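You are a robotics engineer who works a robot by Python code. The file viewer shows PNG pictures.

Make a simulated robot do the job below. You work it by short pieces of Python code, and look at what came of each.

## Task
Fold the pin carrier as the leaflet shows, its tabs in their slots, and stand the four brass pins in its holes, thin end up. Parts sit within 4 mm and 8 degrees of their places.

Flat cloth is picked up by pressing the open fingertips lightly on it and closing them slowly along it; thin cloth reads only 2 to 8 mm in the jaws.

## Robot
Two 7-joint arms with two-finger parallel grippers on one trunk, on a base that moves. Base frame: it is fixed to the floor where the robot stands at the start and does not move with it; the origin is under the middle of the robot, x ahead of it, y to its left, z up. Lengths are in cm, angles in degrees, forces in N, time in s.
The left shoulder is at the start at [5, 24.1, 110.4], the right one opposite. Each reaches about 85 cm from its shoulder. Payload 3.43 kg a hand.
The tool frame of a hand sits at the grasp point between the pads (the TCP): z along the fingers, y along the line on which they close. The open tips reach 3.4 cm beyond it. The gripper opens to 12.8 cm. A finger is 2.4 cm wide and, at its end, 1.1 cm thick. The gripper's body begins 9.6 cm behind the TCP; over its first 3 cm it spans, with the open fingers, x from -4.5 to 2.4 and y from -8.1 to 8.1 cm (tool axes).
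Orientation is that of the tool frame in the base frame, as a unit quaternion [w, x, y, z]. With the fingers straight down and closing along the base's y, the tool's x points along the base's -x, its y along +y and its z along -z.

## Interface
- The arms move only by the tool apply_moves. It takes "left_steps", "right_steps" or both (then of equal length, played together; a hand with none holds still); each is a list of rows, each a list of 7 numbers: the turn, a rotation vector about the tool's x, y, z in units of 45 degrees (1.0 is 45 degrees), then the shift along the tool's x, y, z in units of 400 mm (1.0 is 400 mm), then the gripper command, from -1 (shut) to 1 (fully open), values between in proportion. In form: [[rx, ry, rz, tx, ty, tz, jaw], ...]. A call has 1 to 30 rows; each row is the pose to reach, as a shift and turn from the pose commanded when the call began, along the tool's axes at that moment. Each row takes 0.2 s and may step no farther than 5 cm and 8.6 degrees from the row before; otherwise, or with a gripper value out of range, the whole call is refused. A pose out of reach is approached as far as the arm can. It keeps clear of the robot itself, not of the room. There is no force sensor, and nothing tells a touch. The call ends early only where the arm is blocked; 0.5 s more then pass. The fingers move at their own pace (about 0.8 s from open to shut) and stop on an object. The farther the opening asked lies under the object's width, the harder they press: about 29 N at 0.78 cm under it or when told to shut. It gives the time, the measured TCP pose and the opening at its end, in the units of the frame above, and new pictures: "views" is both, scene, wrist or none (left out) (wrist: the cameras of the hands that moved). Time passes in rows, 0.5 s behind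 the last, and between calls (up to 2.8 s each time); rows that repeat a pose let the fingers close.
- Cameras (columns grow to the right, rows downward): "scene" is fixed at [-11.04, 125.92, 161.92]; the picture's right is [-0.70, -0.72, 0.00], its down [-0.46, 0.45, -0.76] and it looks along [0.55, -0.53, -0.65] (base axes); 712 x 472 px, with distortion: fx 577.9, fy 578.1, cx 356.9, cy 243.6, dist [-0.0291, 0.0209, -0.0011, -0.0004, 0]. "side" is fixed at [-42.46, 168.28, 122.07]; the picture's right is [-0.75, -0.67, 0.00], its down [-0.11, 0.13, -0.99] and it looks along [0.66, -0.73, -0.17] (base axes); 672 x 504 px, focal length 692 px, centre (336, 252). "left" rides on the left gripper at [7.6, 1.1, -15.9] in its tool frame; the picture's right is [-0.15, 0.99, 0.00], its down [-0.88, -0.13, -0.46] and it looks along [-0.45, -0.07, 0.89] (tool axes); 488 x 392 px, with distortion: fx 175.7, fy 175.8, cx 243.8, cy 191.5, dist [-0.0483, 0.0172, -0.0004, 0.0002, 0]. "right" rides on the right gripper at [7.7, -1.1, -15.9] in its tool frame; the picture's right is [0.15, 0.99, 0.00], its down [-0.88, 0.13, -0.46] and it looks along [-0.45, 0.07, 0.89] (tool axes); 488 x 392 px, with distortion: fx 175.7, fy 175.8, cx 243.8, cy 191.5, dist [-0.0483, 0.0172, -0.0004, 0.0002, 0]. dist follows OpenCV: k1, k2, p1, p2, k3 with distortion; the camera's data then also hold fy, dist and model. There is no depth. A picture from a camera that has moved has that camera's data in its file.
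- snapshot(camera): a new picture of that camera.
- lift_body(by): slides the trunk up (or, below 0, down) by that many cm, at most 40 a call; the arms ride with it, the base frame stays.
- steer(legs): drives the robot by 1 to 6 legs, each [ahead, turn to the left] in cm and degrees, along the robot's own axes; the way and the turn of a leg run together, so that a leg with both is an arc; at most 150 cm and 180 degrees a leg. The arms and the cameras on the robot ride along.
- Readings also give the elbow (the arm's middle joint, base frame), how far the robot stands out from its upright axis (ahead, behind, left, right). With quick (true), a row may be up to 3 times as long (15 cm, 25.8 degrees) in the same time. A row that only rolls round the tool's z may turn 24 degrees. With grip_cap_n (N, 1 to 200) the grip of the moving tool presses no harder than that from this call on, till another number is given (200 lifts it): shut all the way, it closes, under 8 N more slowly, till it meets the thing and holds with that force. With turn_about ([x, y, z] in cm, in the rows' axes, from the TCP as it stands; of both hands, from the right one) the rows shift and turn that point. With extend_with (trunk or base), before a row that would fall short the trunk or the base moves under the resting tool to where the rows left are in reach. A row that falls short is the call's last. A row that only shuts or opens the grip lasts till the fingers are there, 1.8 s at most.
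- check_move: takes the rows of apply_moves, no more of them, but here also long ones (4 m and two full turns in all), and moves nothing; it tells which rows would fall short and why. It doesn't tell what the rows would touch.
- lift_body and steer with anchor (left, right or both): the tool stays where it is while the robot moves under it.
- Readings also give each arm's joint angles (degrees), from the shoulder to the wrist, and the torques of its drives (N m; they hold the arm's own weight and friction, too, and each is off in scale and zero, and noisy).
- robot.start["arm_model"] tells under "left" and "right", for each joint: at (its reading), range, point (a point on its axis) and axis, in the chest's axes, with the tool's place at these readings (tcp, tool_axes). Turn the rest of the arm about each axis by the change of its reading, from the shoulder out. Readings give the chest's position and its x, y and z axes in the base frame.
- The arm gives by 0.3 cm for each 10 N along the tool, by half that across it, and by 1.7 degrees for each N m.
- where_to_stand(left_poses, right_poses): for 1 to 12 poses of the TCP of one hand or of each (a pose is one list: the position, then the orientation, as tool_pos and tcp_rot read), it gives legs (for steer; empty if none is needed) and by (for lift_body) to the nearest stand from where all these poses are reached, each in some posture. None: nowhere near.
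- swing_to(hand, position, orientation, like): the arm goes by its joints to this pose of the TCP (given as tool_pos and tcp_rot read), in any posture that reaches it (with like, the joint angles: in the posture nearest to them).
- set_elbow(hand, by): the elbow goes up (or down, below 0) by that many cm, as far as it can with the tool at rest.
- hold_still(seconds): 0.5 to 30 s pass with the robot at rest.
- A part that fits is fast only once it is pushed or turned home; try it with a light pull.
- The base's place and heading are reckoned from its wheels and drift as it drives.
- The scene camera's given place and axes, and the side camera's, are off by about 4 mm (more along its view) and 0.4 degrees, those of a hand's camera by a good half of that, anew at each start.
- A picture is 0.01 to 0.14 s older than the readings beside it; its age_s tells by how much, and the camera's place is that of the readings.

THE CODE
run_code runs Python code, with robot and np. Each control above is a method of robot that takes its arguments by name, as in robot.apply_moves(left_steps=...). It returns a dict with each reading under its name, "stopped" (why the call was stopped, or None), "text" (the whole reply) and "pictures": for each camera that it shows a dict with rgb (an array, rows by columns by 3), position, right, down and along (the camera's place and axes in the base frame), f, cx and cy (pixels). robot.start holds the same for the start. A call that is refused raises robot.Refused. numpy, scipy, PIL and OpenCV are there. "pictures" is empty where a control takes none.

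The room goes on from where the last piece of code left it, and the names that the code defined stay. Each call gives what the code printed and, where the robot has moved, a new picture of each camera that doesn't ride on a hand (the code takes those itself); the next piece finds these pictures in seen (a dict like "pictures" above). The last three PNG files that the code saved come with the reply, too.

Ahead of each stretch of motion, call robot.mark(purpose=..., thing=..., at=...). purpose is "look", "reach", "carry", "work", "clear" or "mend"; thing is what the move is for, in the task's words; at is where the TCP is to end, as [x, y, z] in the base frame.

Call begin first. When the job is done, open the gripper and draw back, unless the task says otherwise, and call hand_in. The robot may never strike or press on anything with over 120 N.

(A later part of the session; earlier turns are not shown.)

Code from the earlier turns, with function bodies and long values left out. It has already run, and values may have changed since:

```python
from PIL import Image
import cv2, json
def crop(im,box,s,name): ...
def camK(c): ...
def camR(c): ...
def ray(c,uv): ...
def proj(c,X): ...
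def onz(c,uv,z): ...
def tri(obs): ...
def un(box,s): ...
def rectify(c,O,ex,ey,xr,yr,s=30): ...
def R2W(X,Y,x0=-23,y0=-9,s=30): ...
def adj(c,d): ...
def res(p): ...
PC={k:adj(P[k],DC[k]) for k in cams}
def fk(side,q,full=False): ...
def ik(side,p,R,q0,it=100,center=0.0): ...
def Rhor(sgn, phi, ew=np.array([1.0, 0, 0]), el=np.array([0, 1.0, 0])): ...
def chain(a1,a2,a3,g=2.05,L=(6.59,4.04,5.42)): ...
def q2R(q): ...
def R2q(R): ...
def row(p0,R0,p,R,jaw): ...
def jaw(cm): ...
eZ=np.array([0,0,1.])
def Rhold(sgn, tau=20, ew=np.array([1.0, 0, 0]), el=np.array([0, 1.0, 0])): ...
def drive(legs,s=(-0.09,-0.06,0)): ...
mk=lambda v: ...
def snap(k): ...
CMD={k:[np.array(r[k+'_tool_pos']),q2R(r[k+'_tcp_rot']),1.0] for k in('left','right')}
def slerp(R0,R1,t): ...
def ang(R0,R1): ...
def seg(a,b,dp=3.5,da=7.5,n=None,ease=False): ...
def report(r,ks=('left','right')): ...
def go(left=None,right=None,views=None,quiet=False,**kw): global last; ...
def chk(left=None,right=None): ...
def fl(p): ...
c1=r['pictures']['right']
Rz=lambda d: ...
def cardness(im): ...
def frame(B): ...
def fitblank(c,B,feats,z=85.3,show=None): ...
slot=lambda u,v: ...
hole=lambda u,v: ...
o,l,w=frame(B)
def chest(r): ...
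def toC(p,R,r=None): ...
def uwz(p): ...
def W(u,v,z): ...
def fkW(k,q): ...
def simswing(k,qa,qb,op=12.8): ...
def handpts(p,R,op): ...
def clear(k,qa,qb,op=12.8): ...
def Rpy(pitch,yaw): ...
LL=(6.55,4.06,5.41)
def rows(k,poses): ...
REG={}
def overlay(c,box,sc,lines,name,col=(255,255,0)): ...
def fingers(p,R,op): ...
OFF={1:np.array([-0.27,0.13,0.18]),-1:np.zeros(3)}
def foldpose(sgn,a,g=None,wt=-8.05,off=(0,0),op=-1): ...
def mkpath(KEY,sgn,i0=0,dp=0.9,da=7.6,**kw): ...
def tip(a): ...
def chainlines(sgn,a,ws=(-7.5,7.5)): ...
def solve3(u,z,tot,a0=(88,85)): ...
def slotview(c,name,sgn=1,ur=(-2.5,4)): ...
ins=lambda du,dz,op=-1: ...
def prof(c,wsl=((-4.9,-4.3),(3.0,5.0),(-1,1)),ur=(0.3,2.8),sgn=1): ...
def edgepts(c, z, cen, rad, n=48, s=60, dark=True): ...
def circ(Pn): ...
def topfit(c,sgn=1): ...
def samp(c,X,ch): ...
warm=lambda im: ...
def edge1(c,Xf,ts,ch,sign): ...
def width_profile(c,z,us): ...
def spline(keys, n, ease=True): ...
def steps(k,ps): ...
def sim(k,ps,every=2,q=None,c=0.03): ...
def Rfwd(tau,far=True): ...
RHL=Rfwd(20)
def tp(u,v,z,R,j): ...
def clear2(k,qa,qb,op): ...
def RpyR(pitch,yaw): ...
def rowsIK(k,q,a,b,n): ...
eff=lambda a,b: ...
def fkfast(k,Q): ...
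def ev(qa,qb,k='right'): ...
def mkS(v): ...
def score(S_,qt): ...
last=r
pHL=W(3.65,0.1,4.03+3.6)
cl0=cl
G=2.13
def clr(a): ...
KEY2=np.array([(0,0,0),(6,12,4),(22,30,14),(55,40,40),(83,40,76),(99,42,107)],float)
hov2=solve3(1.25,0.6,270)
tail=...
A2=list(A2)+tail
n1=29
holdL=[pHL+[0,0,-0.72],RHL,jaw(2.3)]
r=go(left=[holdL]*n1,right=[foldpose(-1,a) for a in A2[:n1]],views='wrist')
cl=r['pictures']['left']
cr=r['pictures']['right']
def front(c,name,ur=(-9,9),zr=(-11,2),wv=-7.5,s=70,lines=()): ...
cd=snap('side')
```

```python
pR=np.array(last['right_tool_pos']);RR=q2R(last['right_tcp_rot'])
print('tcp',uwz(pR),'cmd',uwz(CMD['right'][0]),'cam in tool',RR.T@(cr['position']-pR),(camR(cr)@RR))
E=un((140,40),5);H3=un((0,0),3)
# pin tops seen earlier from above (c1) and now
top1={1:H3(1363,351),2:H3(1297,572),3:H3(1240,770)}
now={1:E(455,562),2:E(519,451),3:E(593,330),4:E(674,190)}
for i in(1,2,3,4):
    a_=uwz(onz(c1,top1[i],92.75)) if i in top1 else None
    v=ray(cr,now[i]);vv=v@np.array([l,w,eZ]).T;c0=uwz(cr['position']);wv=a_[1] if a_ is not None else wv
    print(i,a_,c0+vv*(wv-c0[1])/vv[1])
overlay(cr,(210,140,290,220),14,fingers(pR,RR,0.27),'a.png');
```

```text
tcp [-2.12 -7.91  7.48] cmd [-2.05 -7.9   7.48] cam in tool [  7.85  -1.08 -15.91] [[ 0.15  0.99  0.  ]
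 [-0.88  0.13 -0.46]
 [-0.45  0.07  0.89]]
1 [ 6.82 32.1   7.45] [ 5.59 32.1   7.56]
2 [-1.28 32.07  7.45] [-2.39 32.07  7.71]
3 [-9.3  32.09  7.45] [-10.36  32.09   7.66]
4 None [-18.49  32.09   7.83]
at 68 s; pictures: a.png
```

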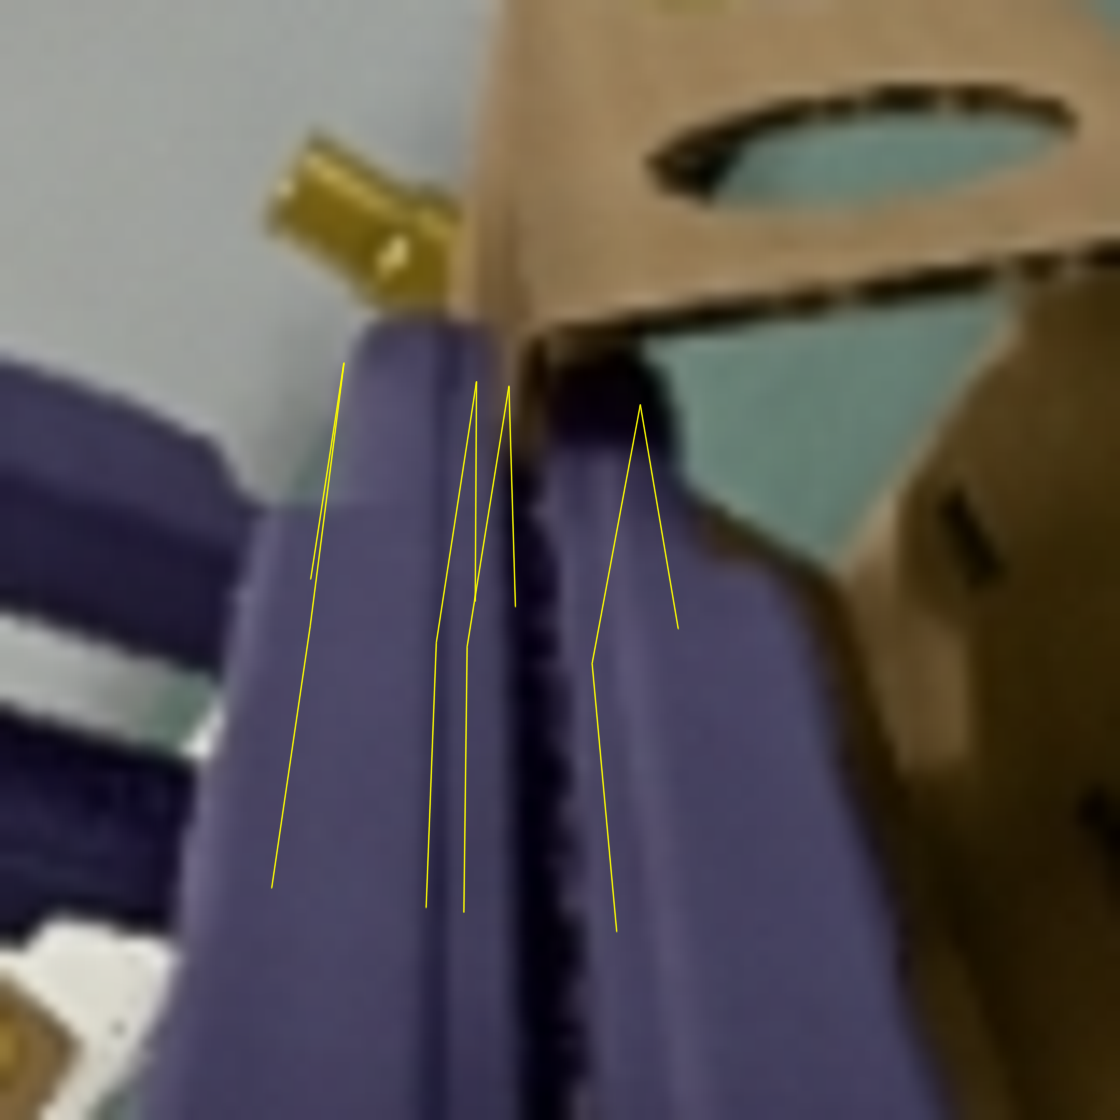

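```python
r=go(right=[foldpose(-1,a) for a in A2[n1:]],views='wrist')
cl=snap('left');cr=r['pictures']['right']
im=rectify(cl,o,-l,-w,(-8,10),(-10,10),60);Image.fromarray(im).save('a.png')
front(cr,'b.png',zr=(-7,2),lines=chainlines(-1,hov2,(-7.5,))+chainlines(1,(90,90,90),(-7.5,)))
print('camL',uwz(cl['position']),'camR',uwz(cr['position']))
print([circ(edgepts(c,4.03,(3.4,4.2),1.7)) for c in(cl0,cl)],circ(edgepts(cl,4.33,(-4.3,4.2),1.7)))
for c in(cl0,cl):
    for ws in((3.2,5.2),(6.3,7.2)):
        im=rectify(c,o,-l,w,(-1.5,3.0),ws,20).astype(float).mean(0);print(ws,np.round(im[:,0]).astype(int).tolist())
```

```text
left pos [28.83 55.63 92.94] err(u,w,z) [-0.17 -0.05  0.73] rot err [-0.36 -0.02 -0.06] open 2.16 
   q [73.2, 14.9, -60.6, 95.4, 53.9, -108.1, -114.6] tq [8.47, 0.74, 1.82, 0.72, 0.22, -0.19, 0.11]
right pos [21.85 49.38 87.89] err(u,w,z) [ 0.03 -0.06  0.14] rot err [ 0.02 -0.24  0.08] open 0.19 
   q [37.1, 15.2, -91.6, 114.5, -53.8, -96.3, -96.9] tq [7.25, -4.62, 2.5, 5.05, -1.06, 0.69, -0.18]
t 71.2 stopped None chest [-21.91, 41.65, 110.29]
camL [ 2.19  1.76 25.23] camR [ -0.45 -23.83  10.21]
[array([3.4 , 4.32, 1.73]), array([3.25, 4.4 , 1.73])] [-4.42  4.44  1.68]
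(3.2, 5.2) [102, 104, 106, 107, 108, 108, 109, 109, 109, 110, 110, 111, 112, 113, 113, 114, 114, 114, 113, 113, 112, 112, 112, 113, 115, 117, 118, 120, 121, 122, 122, 123, 124, 125, 127, 129, 131, 133, 135, 136, 138, 139, 141, 142, 143, 144, 146, 147, 149, 150, 150, 149, 146, 141, 133, 124, 113, 102, 92, 84, 79, 78, 81, 89, 100, 114, 127, 141, 152, 161, 166, 170, 171, 172, 172, 172, 172, 172, 172, 172, 173, 174, 174, 174, 174, 175, 175, 175, 176, 176]
(6.3, 7.2) [133, 132, 132, 131, 130, 130, 130, 129, 129, 129, 128, 128, 127, 127, 126, 125, 124, 123, 122, 120, 119, 118, 117, 117, 118, 119, 121, 123, 125, 127, 128, 130, 131, 132, 132, 132, 133, 133, 134, 136, 137, 139, 141, 143, 145, 147, 148, 150, 151, 153, 155, 157, 159, 161, 162, 163, 164, 165, 166, 167, 168, 168, 170, 171, 173, 175, 176, 177, 177, 178, 178, 178, 178, 178, 178, 178, 179, 179, 180, 180, 181, 181, 181, 181, 182, 182, 183, 183, 183, 183]
(3.2, 5.2) [86, 89, 91, 94, 96, 98, 100, 100, 100, 101, 101, 101, 101, 101, 101, 101, 101, 101, 101, 101, 100, 99, 98, 97, 95, 93, 91, 88, 86, 85, 84, 83, 82, 82, 81, 81, 81, 82, 83, 83, 84, 85, 86, 86, 87, 88, 89, 90, 91, 92, 93, 94, 95, 96, 96, 95, 93, 89, 84, 77, 70, 64, 60, 57, 56, 56, 57, 59, 60, 60, 61, 62, 64, 66, 72, 79, 89, 102, 115, 128, 140, 150, 157, 163, 167, 170, 172, 173, 175, 176]
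(6.3, 7.2) [130, 129, 129, 128, 127, 126, 125, 124, 124, 123, 123, 123, 122, 122, 121, 120, 119, 118, 117, 116, 115, 113, 112, 110, 107, 104, 101, 98, 94, 91, 88, 87, 86, 86, 87, 87, 88, 89, 90, 90, 91, 91, 93, 94, 97, 99, 101, 103, 105, 106, 106, 107, 107, 107, 107, 107, 107, 107, 107, 106, 104, 101, 97, 92, 88, 84, 81, 79, 78, 78, 79, 81, 83, 85, 89, 94, 102, 112, 123, 134, 143, 151, 158, 163, 167, 169, 171, 172, 174, 176]
at 71 s; pictures: scene, side, a.png, b.png
```

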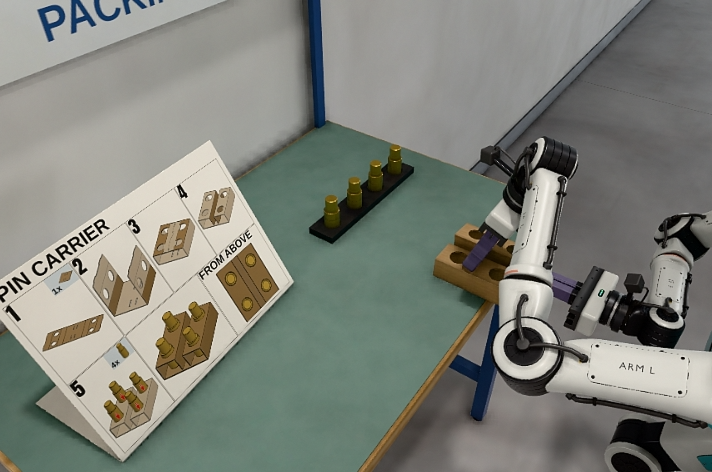

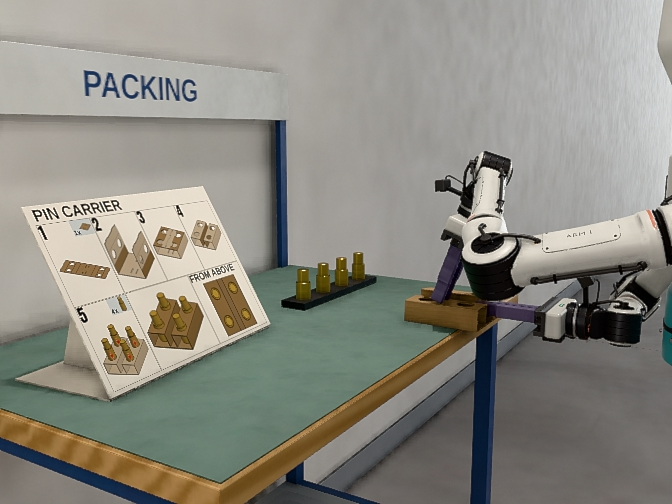

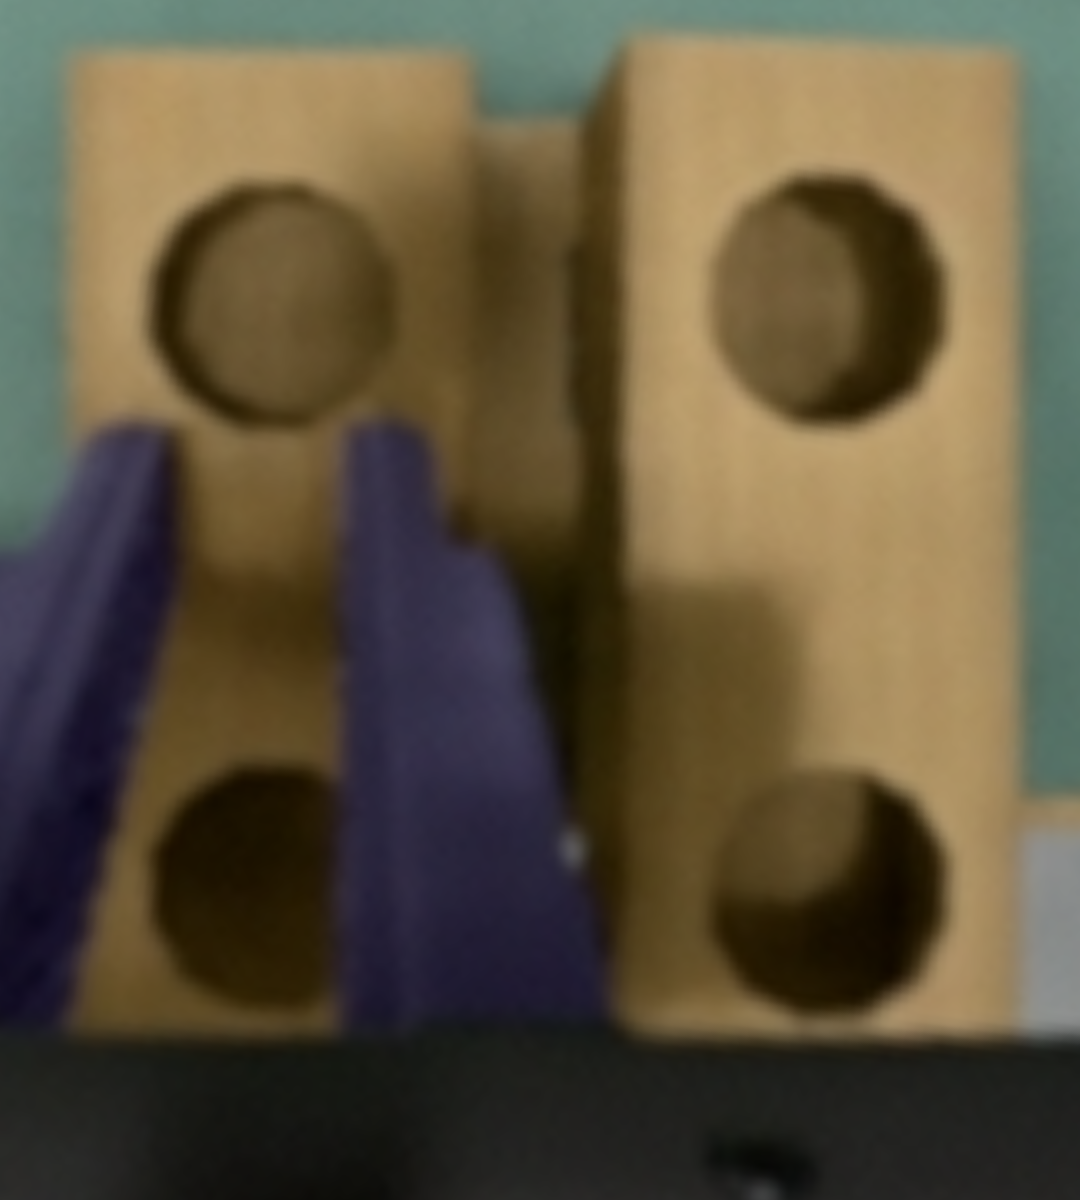

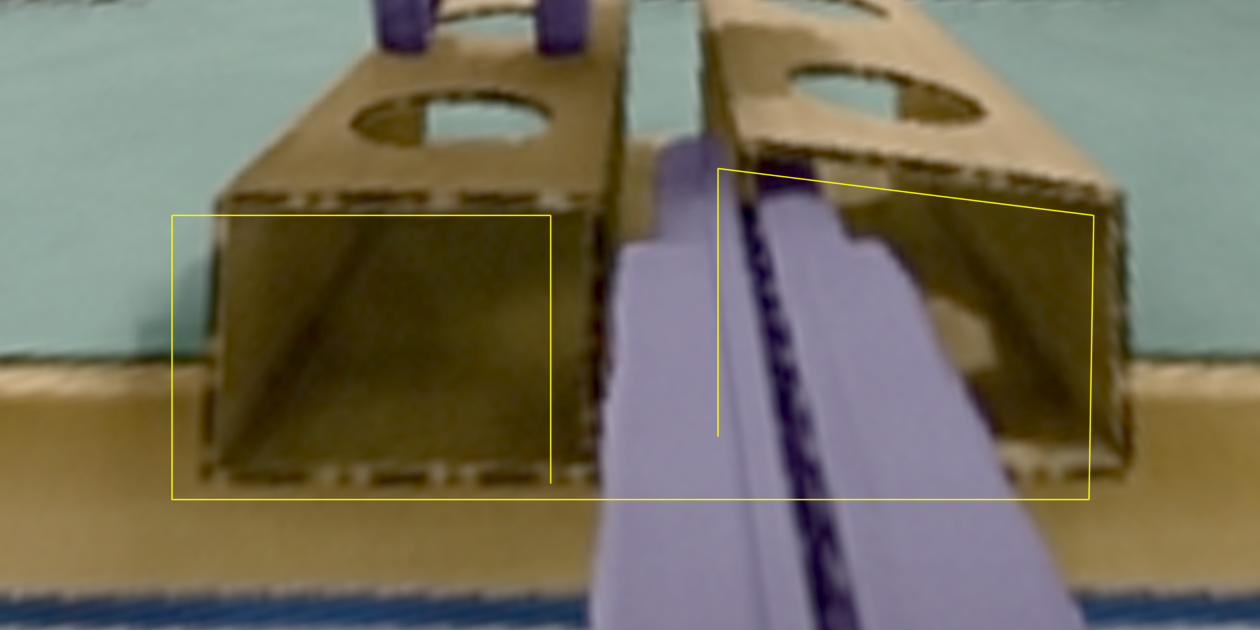

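```python
h2=foldpose(-1,hov2)
ins2=lambda du,dz,op=-1:[h2[0]-du*l+dz*eZ,h2[1],op]
robot.mark(purpose='work',thing='right tabs into their slots',at=fl(ins2(0.05,-0.8)[0]))
r=go(right=[ins2(0.05,dz) for dz in(-0.15,-0.4,-0.6,-0.8,-0.98,-1.12)],views='wrist')
cl=snap('left');cr=r['pictures']['right']
im=rectify(cl,o,-l,-w,(-8,10),(-10,10),60);Image.fromarray(im).save('a.png')
front(cr,'b.png',zr=(-7,2))
print([circ(edgepts(cl,4.03,(u_,4.3),1.7)) for u_ in(3.3,-4.4)])
```

```text
left pos [28.8  55.63 92.95] err(u,w,z) [-0.17 -0.08  0.74] rot err [-0.69 -0.16 -0.08] open 2.16 
   q [73.1, 14.8, -60.6, 95.4, 53.9, -108.1, -114.5] tq [8.82, 0.34, 1.91, 0.23, 0.15, -0.51, 0.08]
right pos [21.84 49.37 87.1 ] err(u,w,z) [ 0.07 -0.07  0.47] rot err [-0.26 -0.68  0.16] open 0.19 
   q [36.6, 15.3, -92.1, 113.2, -54.5, -95.6, -95.9] tq [4.41, -2.06, 0.94, 3.56, 0.68, -0.1, 0.21]
t 72.7 stopped None chest [-21.96, 41.66, 110.3]
[array([3.25, 4.38, 1.74]), array([-4.32,  4.42,  1.74])]
at 73 s; pictures: scene, side, a.png, b.png
```

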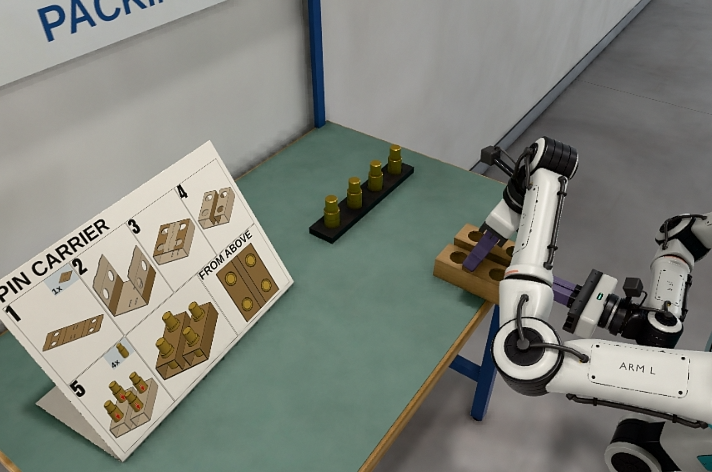

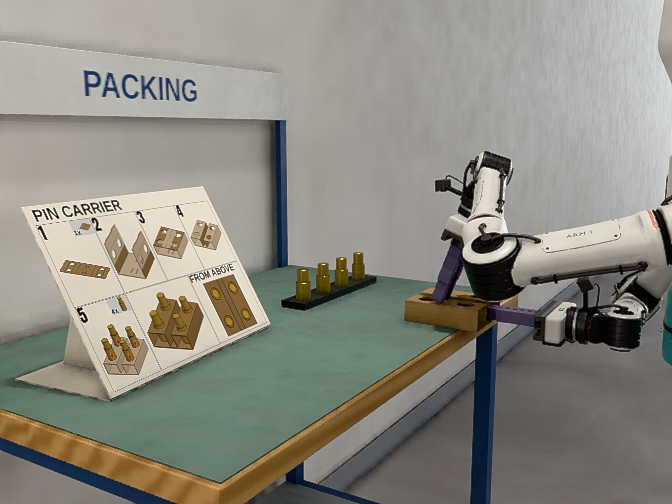

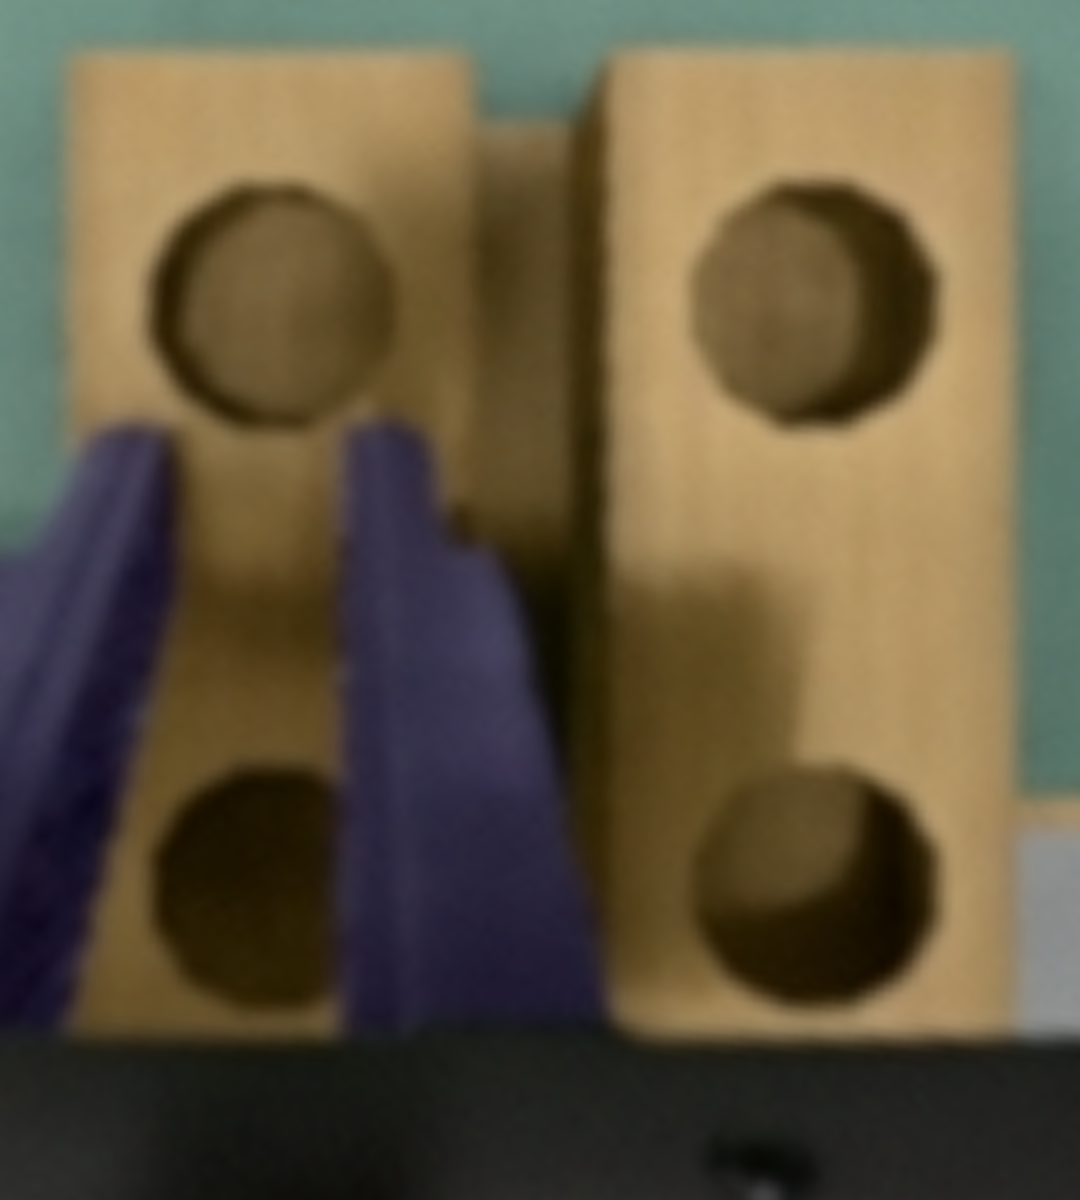

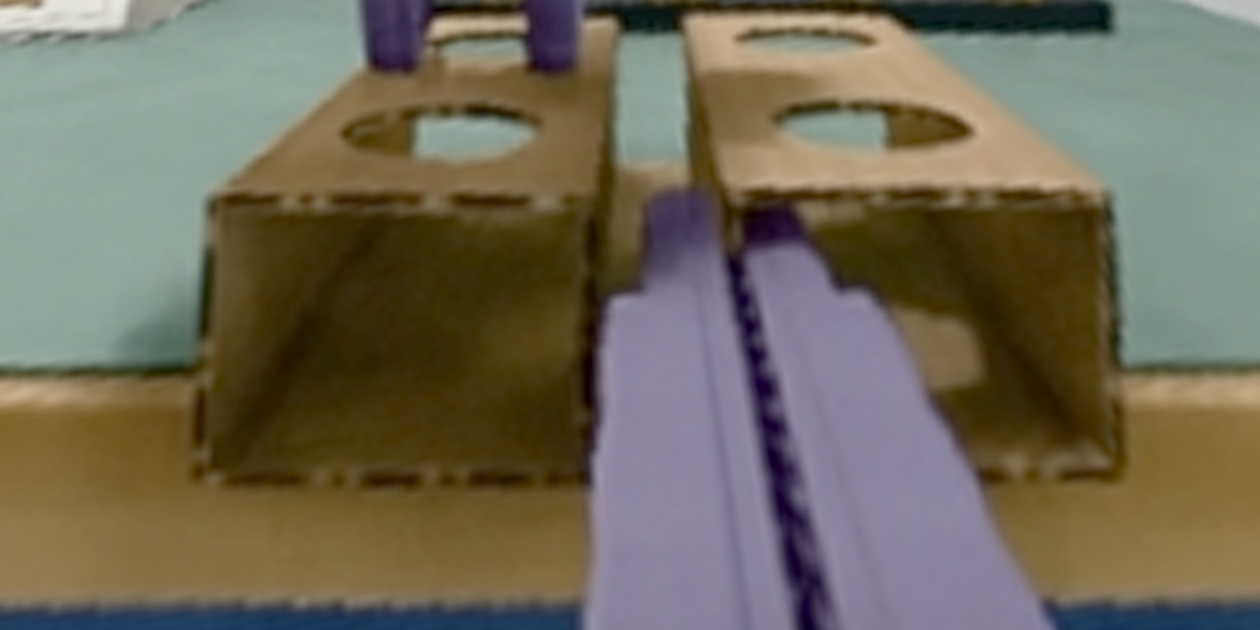

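```python
Image.fromarray(rectify(PC['side'],np.array([59.83,64.28,85.0]),np.array([-0.7453,-0.6668,0]),-eZ,(-5,5),(-9,1.5),100)).save('a.png')
Image.fromarray(rectify(c1,W(0,32.1,7.4),-l,-w,(-12,14),(-7,9),45)).save('b.png')
def simat(k,poses,q,drv,zc=0,c=0.03):
    for nm,p_,R in poses:
        q,e=ik(k,*toC(p_-drv*w-zc*eZ,R),q,40,c);print(k,nm,np.round(q),round(e,1),'elbow',(uwz(fkW(k,q)[2][3])+[0,drv,zc]).round(0))
for tau,drv,zc in((20,19,0),(10,23,0),(10,23,6)):
    print(tau,drv,zc);R=Rfwd(tau);g_=lambda u,v,z:W(u,v,z)-2.0*R[:,2]
    simat('left',[('p1',g_(6.6,32.1,6),R),('far',g_(3.6,13.5,11),R),('far',g_(3.6,13.5,6),R),('p2',g_(-1.5,32.1,6),R),('p2up',g_(-1.5,32.1,11),R),('near',g_(3.6,5.5,11),R),('near',g_(3.6,5.5,6),R)],np.array(last['left_joint angles']),drv,zc)
```

```text
20 19 0
left p1 [  84.   11.  -68.   62.   60.  -92. -134.] 0.0 elbow [27.  2. 23.]
left far [  93.   21.  -75.  107.   77. -103.  -98.] 0.0 elbow [32.  1. 27.]
left far [ 94.  23. -86. 109.  76. -93. -95.] 0.0 elbow [33.  1. 27.]
left p2 [  94.   -2.  -87.   48.   76.  -82. -130.] 0.0 elbow [20.  3. 27.]
left p2up [  99.   -3.  -86.   44.   79.  -86. -132.] 0.0 elbow [19.  2. 30.]
left near [108.  24. -86. 122.  90. -94. -82.] 0.0 elbow [34. -0. 34.]
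left near [106.  23. -94. 124.  84. -87. -78.] 0.0 elbow [33. -0. 33.]
10 23 0
left p1 [  86.   10.  -68.   60.   68.  -99. -134.] 0.0 elbow [27.  7. 23.]
left far [  96.   21.  -76.  105.   90. -103.  -96.] 0.0 elbow [32.  5. 29.]
left far [ 97.  23. -86. 108.  88. -94. -95.] 0.0 elbow [33.  5. 29.]
left p2 [  96.   -2.  -88.   46.   86.  -89. -132.] 0.0 elbow [20.  6. 28.]
left p2up [ 101.   -4.  -87.   41.   88.  -93. -134.] 0.0 elbow [19.  6. 31.]
left near [109.  24. -85. 120. 101. -93. -82.] 0.0 elbow [34.  3. 35.]
left near [106.  24. -93. 123.  95. -87. -80.] 0.0 elbow [33.  4. 33.]
10 23 6
left p1 [  79.   11.  -69.   61.   64.  -94. -134.] 0.0 elbow [27.  6. 26.]
left far [  86.   22.  -77.  108.   81. -102.  -96.] 0.0 elbow [33.  5. 30.]
left far [ 87.  23. -87. 109.  78. -92. -94.] 0.0 elbow [33.  5. 30.]
left p2 [  89.   -2.  -87.   47.   80.  -85. -130.] 0.0 elbow [20.  7. 31.]
left p2up [  94.   -2.  -86.   46.   83.  -89. -131.] 0.0 elbow [20.  7. 33.]
left near [100.  24. -88. 124.  91. -92. -80.] 0.0 elbow [33.  5. 36.]
left near [ 97.  23. -96. 124.  84. -86. -78.] 0.0 elbow [33.  5. 34.]
at 73 s; pictures: a.png, b.png
```

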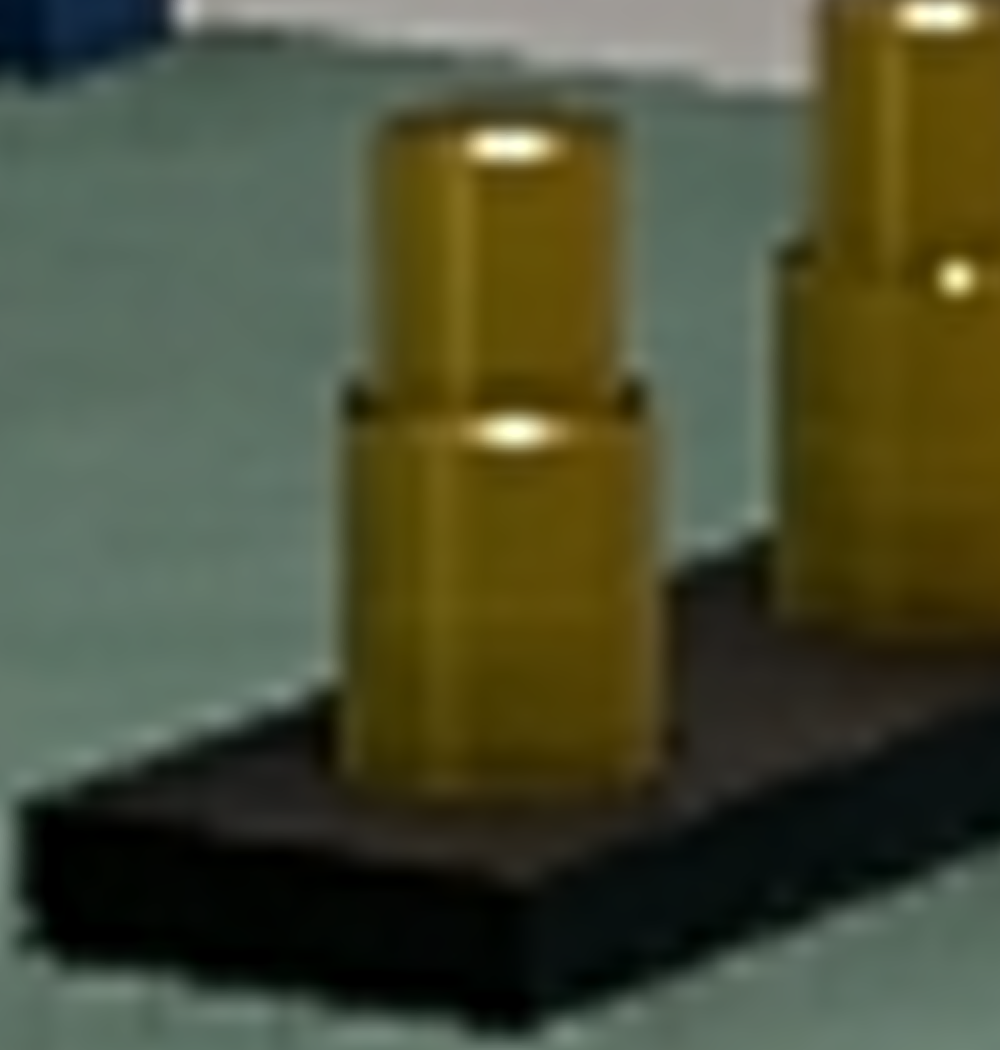

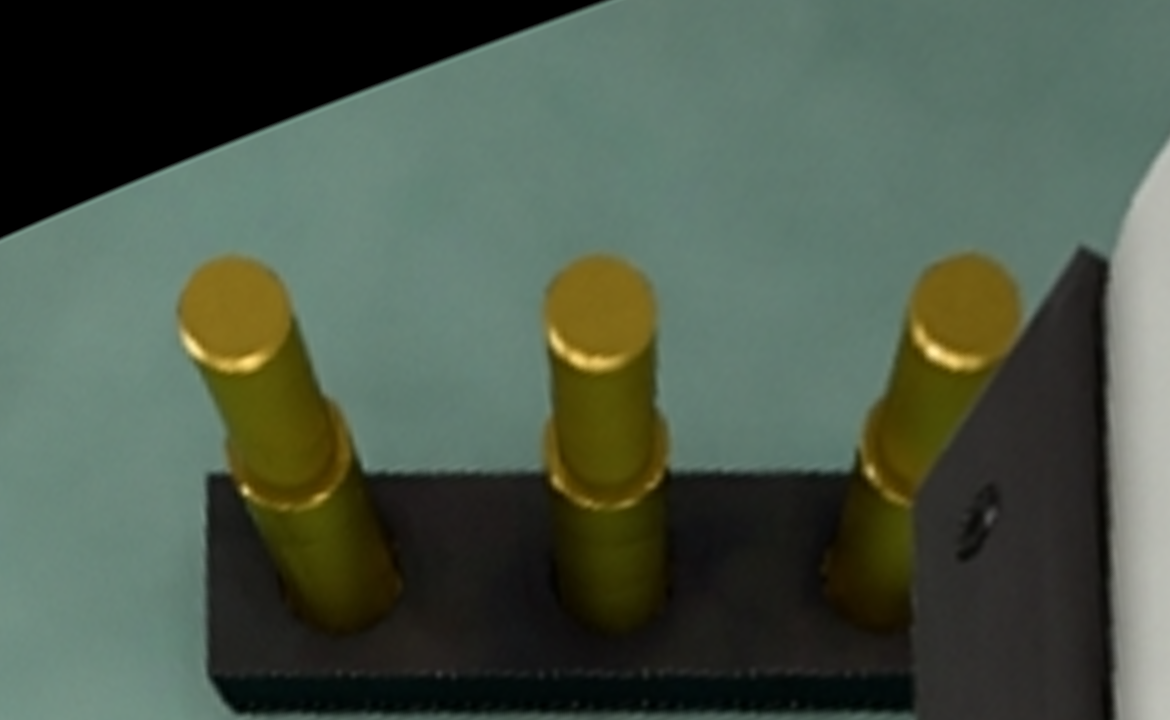

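```python
RP=Rfwd(15);DRV=21.0
def gpin(u,v,z): return W(u,v,z)-2.26*RP[:,2]      # z: height of the middle of the grip on the pin
waitL=[gpin(6.4,32.1-DRV,12.0),RP,jaw(4.6)]
upL=[CMD['left'][0]+[0,0,2.2],CMD['left'][1],jaw(2.3)]
pl=[[CMD['left'][0]+[0,0,0.9],CMD['left'][1],jaw(2.3)],upL]+spline([upL,[upL[0]+[0,0,2.5]+3*w+0.7*l,slerp(upL[1],RP,0.3),jaw(3)],waitL],8)
a_=ins2(0.05,-0.8);b_=[a_[0]+9.5*w,a_[1],-1]
pr=[ins2(0.05,-0.95),a_]+seg(a_,b_,n=8,ease=True)
t=robot.check_move(left_steps=rows('left',pl),right_steps=rows('right',pr))['text'];print(t)
if 'every row' in t:
    robot.mark(purpose='carry',thing='pin carrier',at=fl(b_[0]))
    r=go(left=pl,right=pr)
    robot.mark(purpose='clear',thing='pin carrier',at=fl(b_[0]-5*w))
    r=go(right=[[b_[0],b_[1],jaw(1.3)],[b_[0]+[0,0,0.1],b_[1],jaw(1.3)]]+seg([b_[0]+[0,0,0.1],b_[1],jaw(1.3)],[b_[0]-5*w+[0,0,0.3],b_[1],jaw(1.3)],n=3,ease=True),views='wrist')
    cr=r['pictures']['right'];cl=snap('left')
    front(cr,'b.png',zr=(-7,2),wv=2.0)
    Image.fromarray(rectify(cl,W(0,9.5,4.03),-l,-w,(-10,10),(-10,10),55)).save('a.png')
```

```text
every row is in reach
left pos [38.59 60.37 99.41] err(u,w,z) [-0.05 -0.   -0.07] rot err [-0.02  0.11  0.  ] open 4.9 
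   q [92.1, 8.7, -67.6, 56.9, 67.8, -99.6, -135.9] tq [15.89, 0.75, 4.35, 2.01, -0.31, 0.01, 0.17]
right pos [31.16 50.99 87.22] err(u,w,z) [-0.04 -0.11  0.27] rot err [-0.09 -0.74  0.08] open 0.19 
   q [43.3, 14.8, -85.6, 101.2, -45.7, -83.8, -91.1] tq [9.11, -1.4, 3.01, 3.03, 0.2, 0.26, 0.09]
t 75.6 stopped None chest [-21.9, 41.67, 110.3]
left pos [38.64 60.43 99.33] err(u,w,z) [-0.    0.06 -0.15] rot err [-0.01  0.   -0.01] open 4.62 
   q [92.0, 8.7, -67.6, 57.0, 67.8, -99.6, -135.8] tq [16.57, 0.28, 4.62, 1.71, -0.31, 0.07, 0.09]
right pos [26.2  50.11 87.22] err(u,w,z) [ 0.   -0.14 -0.03] rot err [ 0. -0.  0.] open 1.31 
   q [40.1, 15.3, -88.9, 108.3, -49.6, -90.7, -93.0] tq [9.99, -2.29, 4.27, 4.91, -1.02, -0.01, -0.02]
t 77.5 stopped None chest [-21.94, 41.71, 110.39]
at 77 s; pictures: scene, side, b.png, a.png
```

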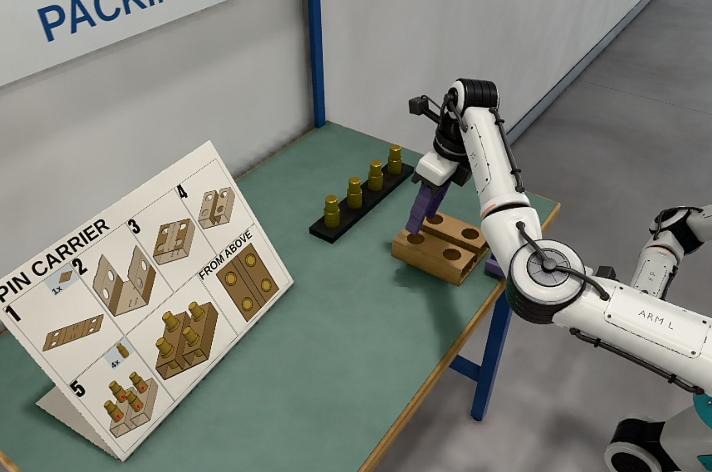

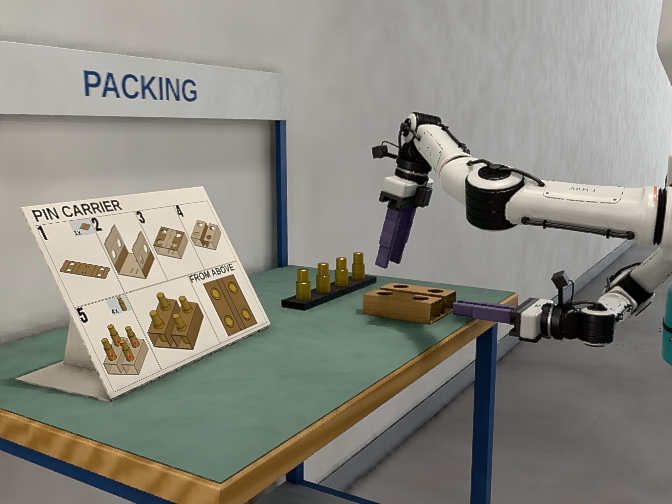

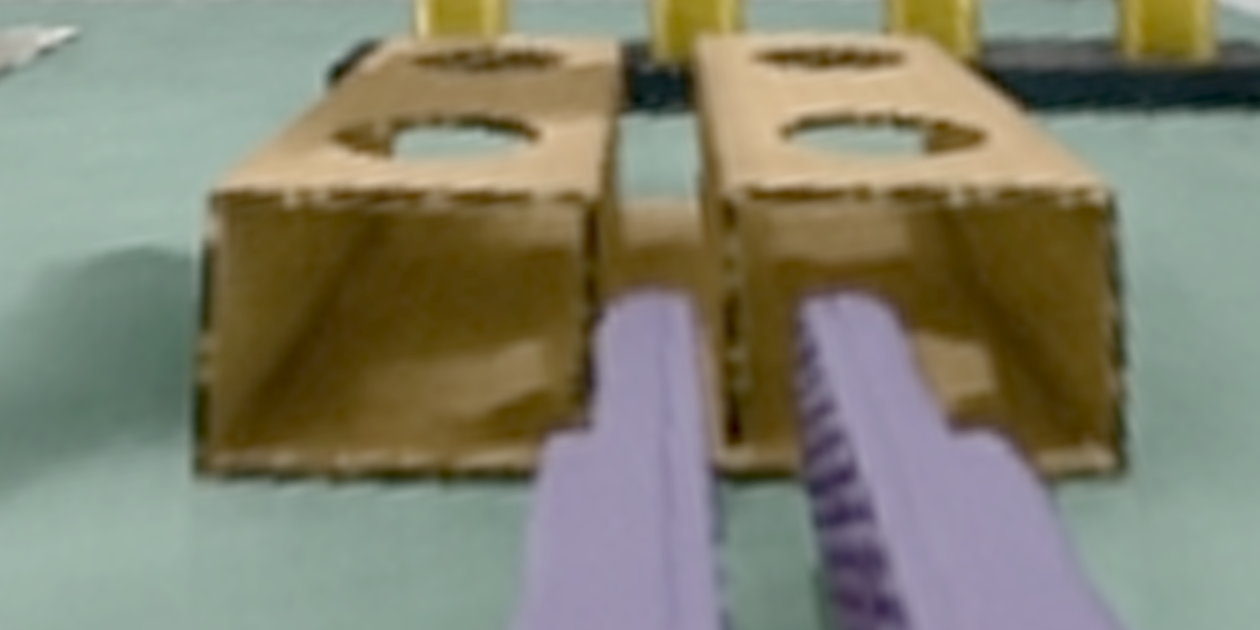

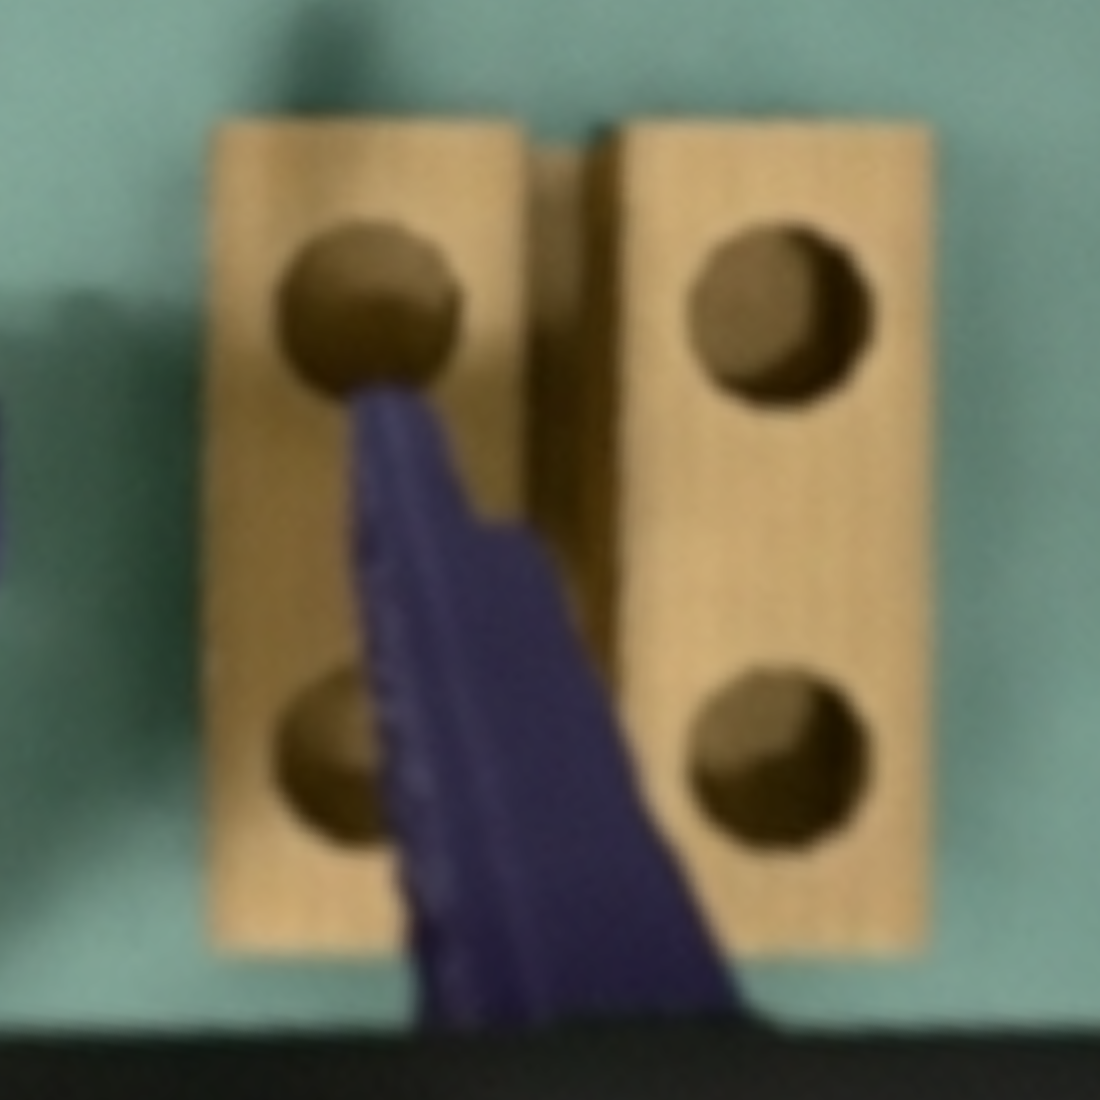

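```python
lum=lambda im:im[...,0]
def frontmeas(c,wv):
    res={}
    for nm,ur in(('L',(1.0,5.6)),('R',(-6.6,-1.8))):
        U=np.arange(*ur,0.05);Z=np.array([edge1(c,lambda t:W(u,wv,t),np.arange(3.7,5.0,0.01),lum,1) for u in U]);k=np.polyfit(U,Z,1)
        res[nm]=k;print(nm,'top z at ends',np.polyval(k,ur),'sd',np.std(Z-np.polyval(k,U)).round(3))
    U=np.r_[np.arange(2,5.8,0.05),np.arange(-6.8,-6.0,0.05)]
    Z=np.array([edge1(c,lambda t:W(u,wv,t),np.arange(-0.6,0.5,0.01),lambda im:im[...,2],-1) for u in U]);k=np.polyfit(U,Z,1);print('floor underside',np.polyval(k,[6,0,-7]))
frontmeas(cr,2.0)
im=rectify(cr,W(0,2.0,0),-l,-eZ,(-3,4),(-5,1),180);Image.fromarray((255*(im/255.)**0.6).astype(np.uint8)).save('a.png')
cs=seen['scene'];cd=seen['side']
crop(cs['rgb'],(380,200,500,295),10,'b.png');crop(cd['rgb'],(355,272,465,332),11,'c.png')
```

```text
L top z at ends [4.29 4.31] sd 0.043
R top z at ends [4.33 4.34] sd 0.055
floor underside [0.09 0.1  0.1 ]
at 77 s; pictures: a.png, b.png, c.png
```

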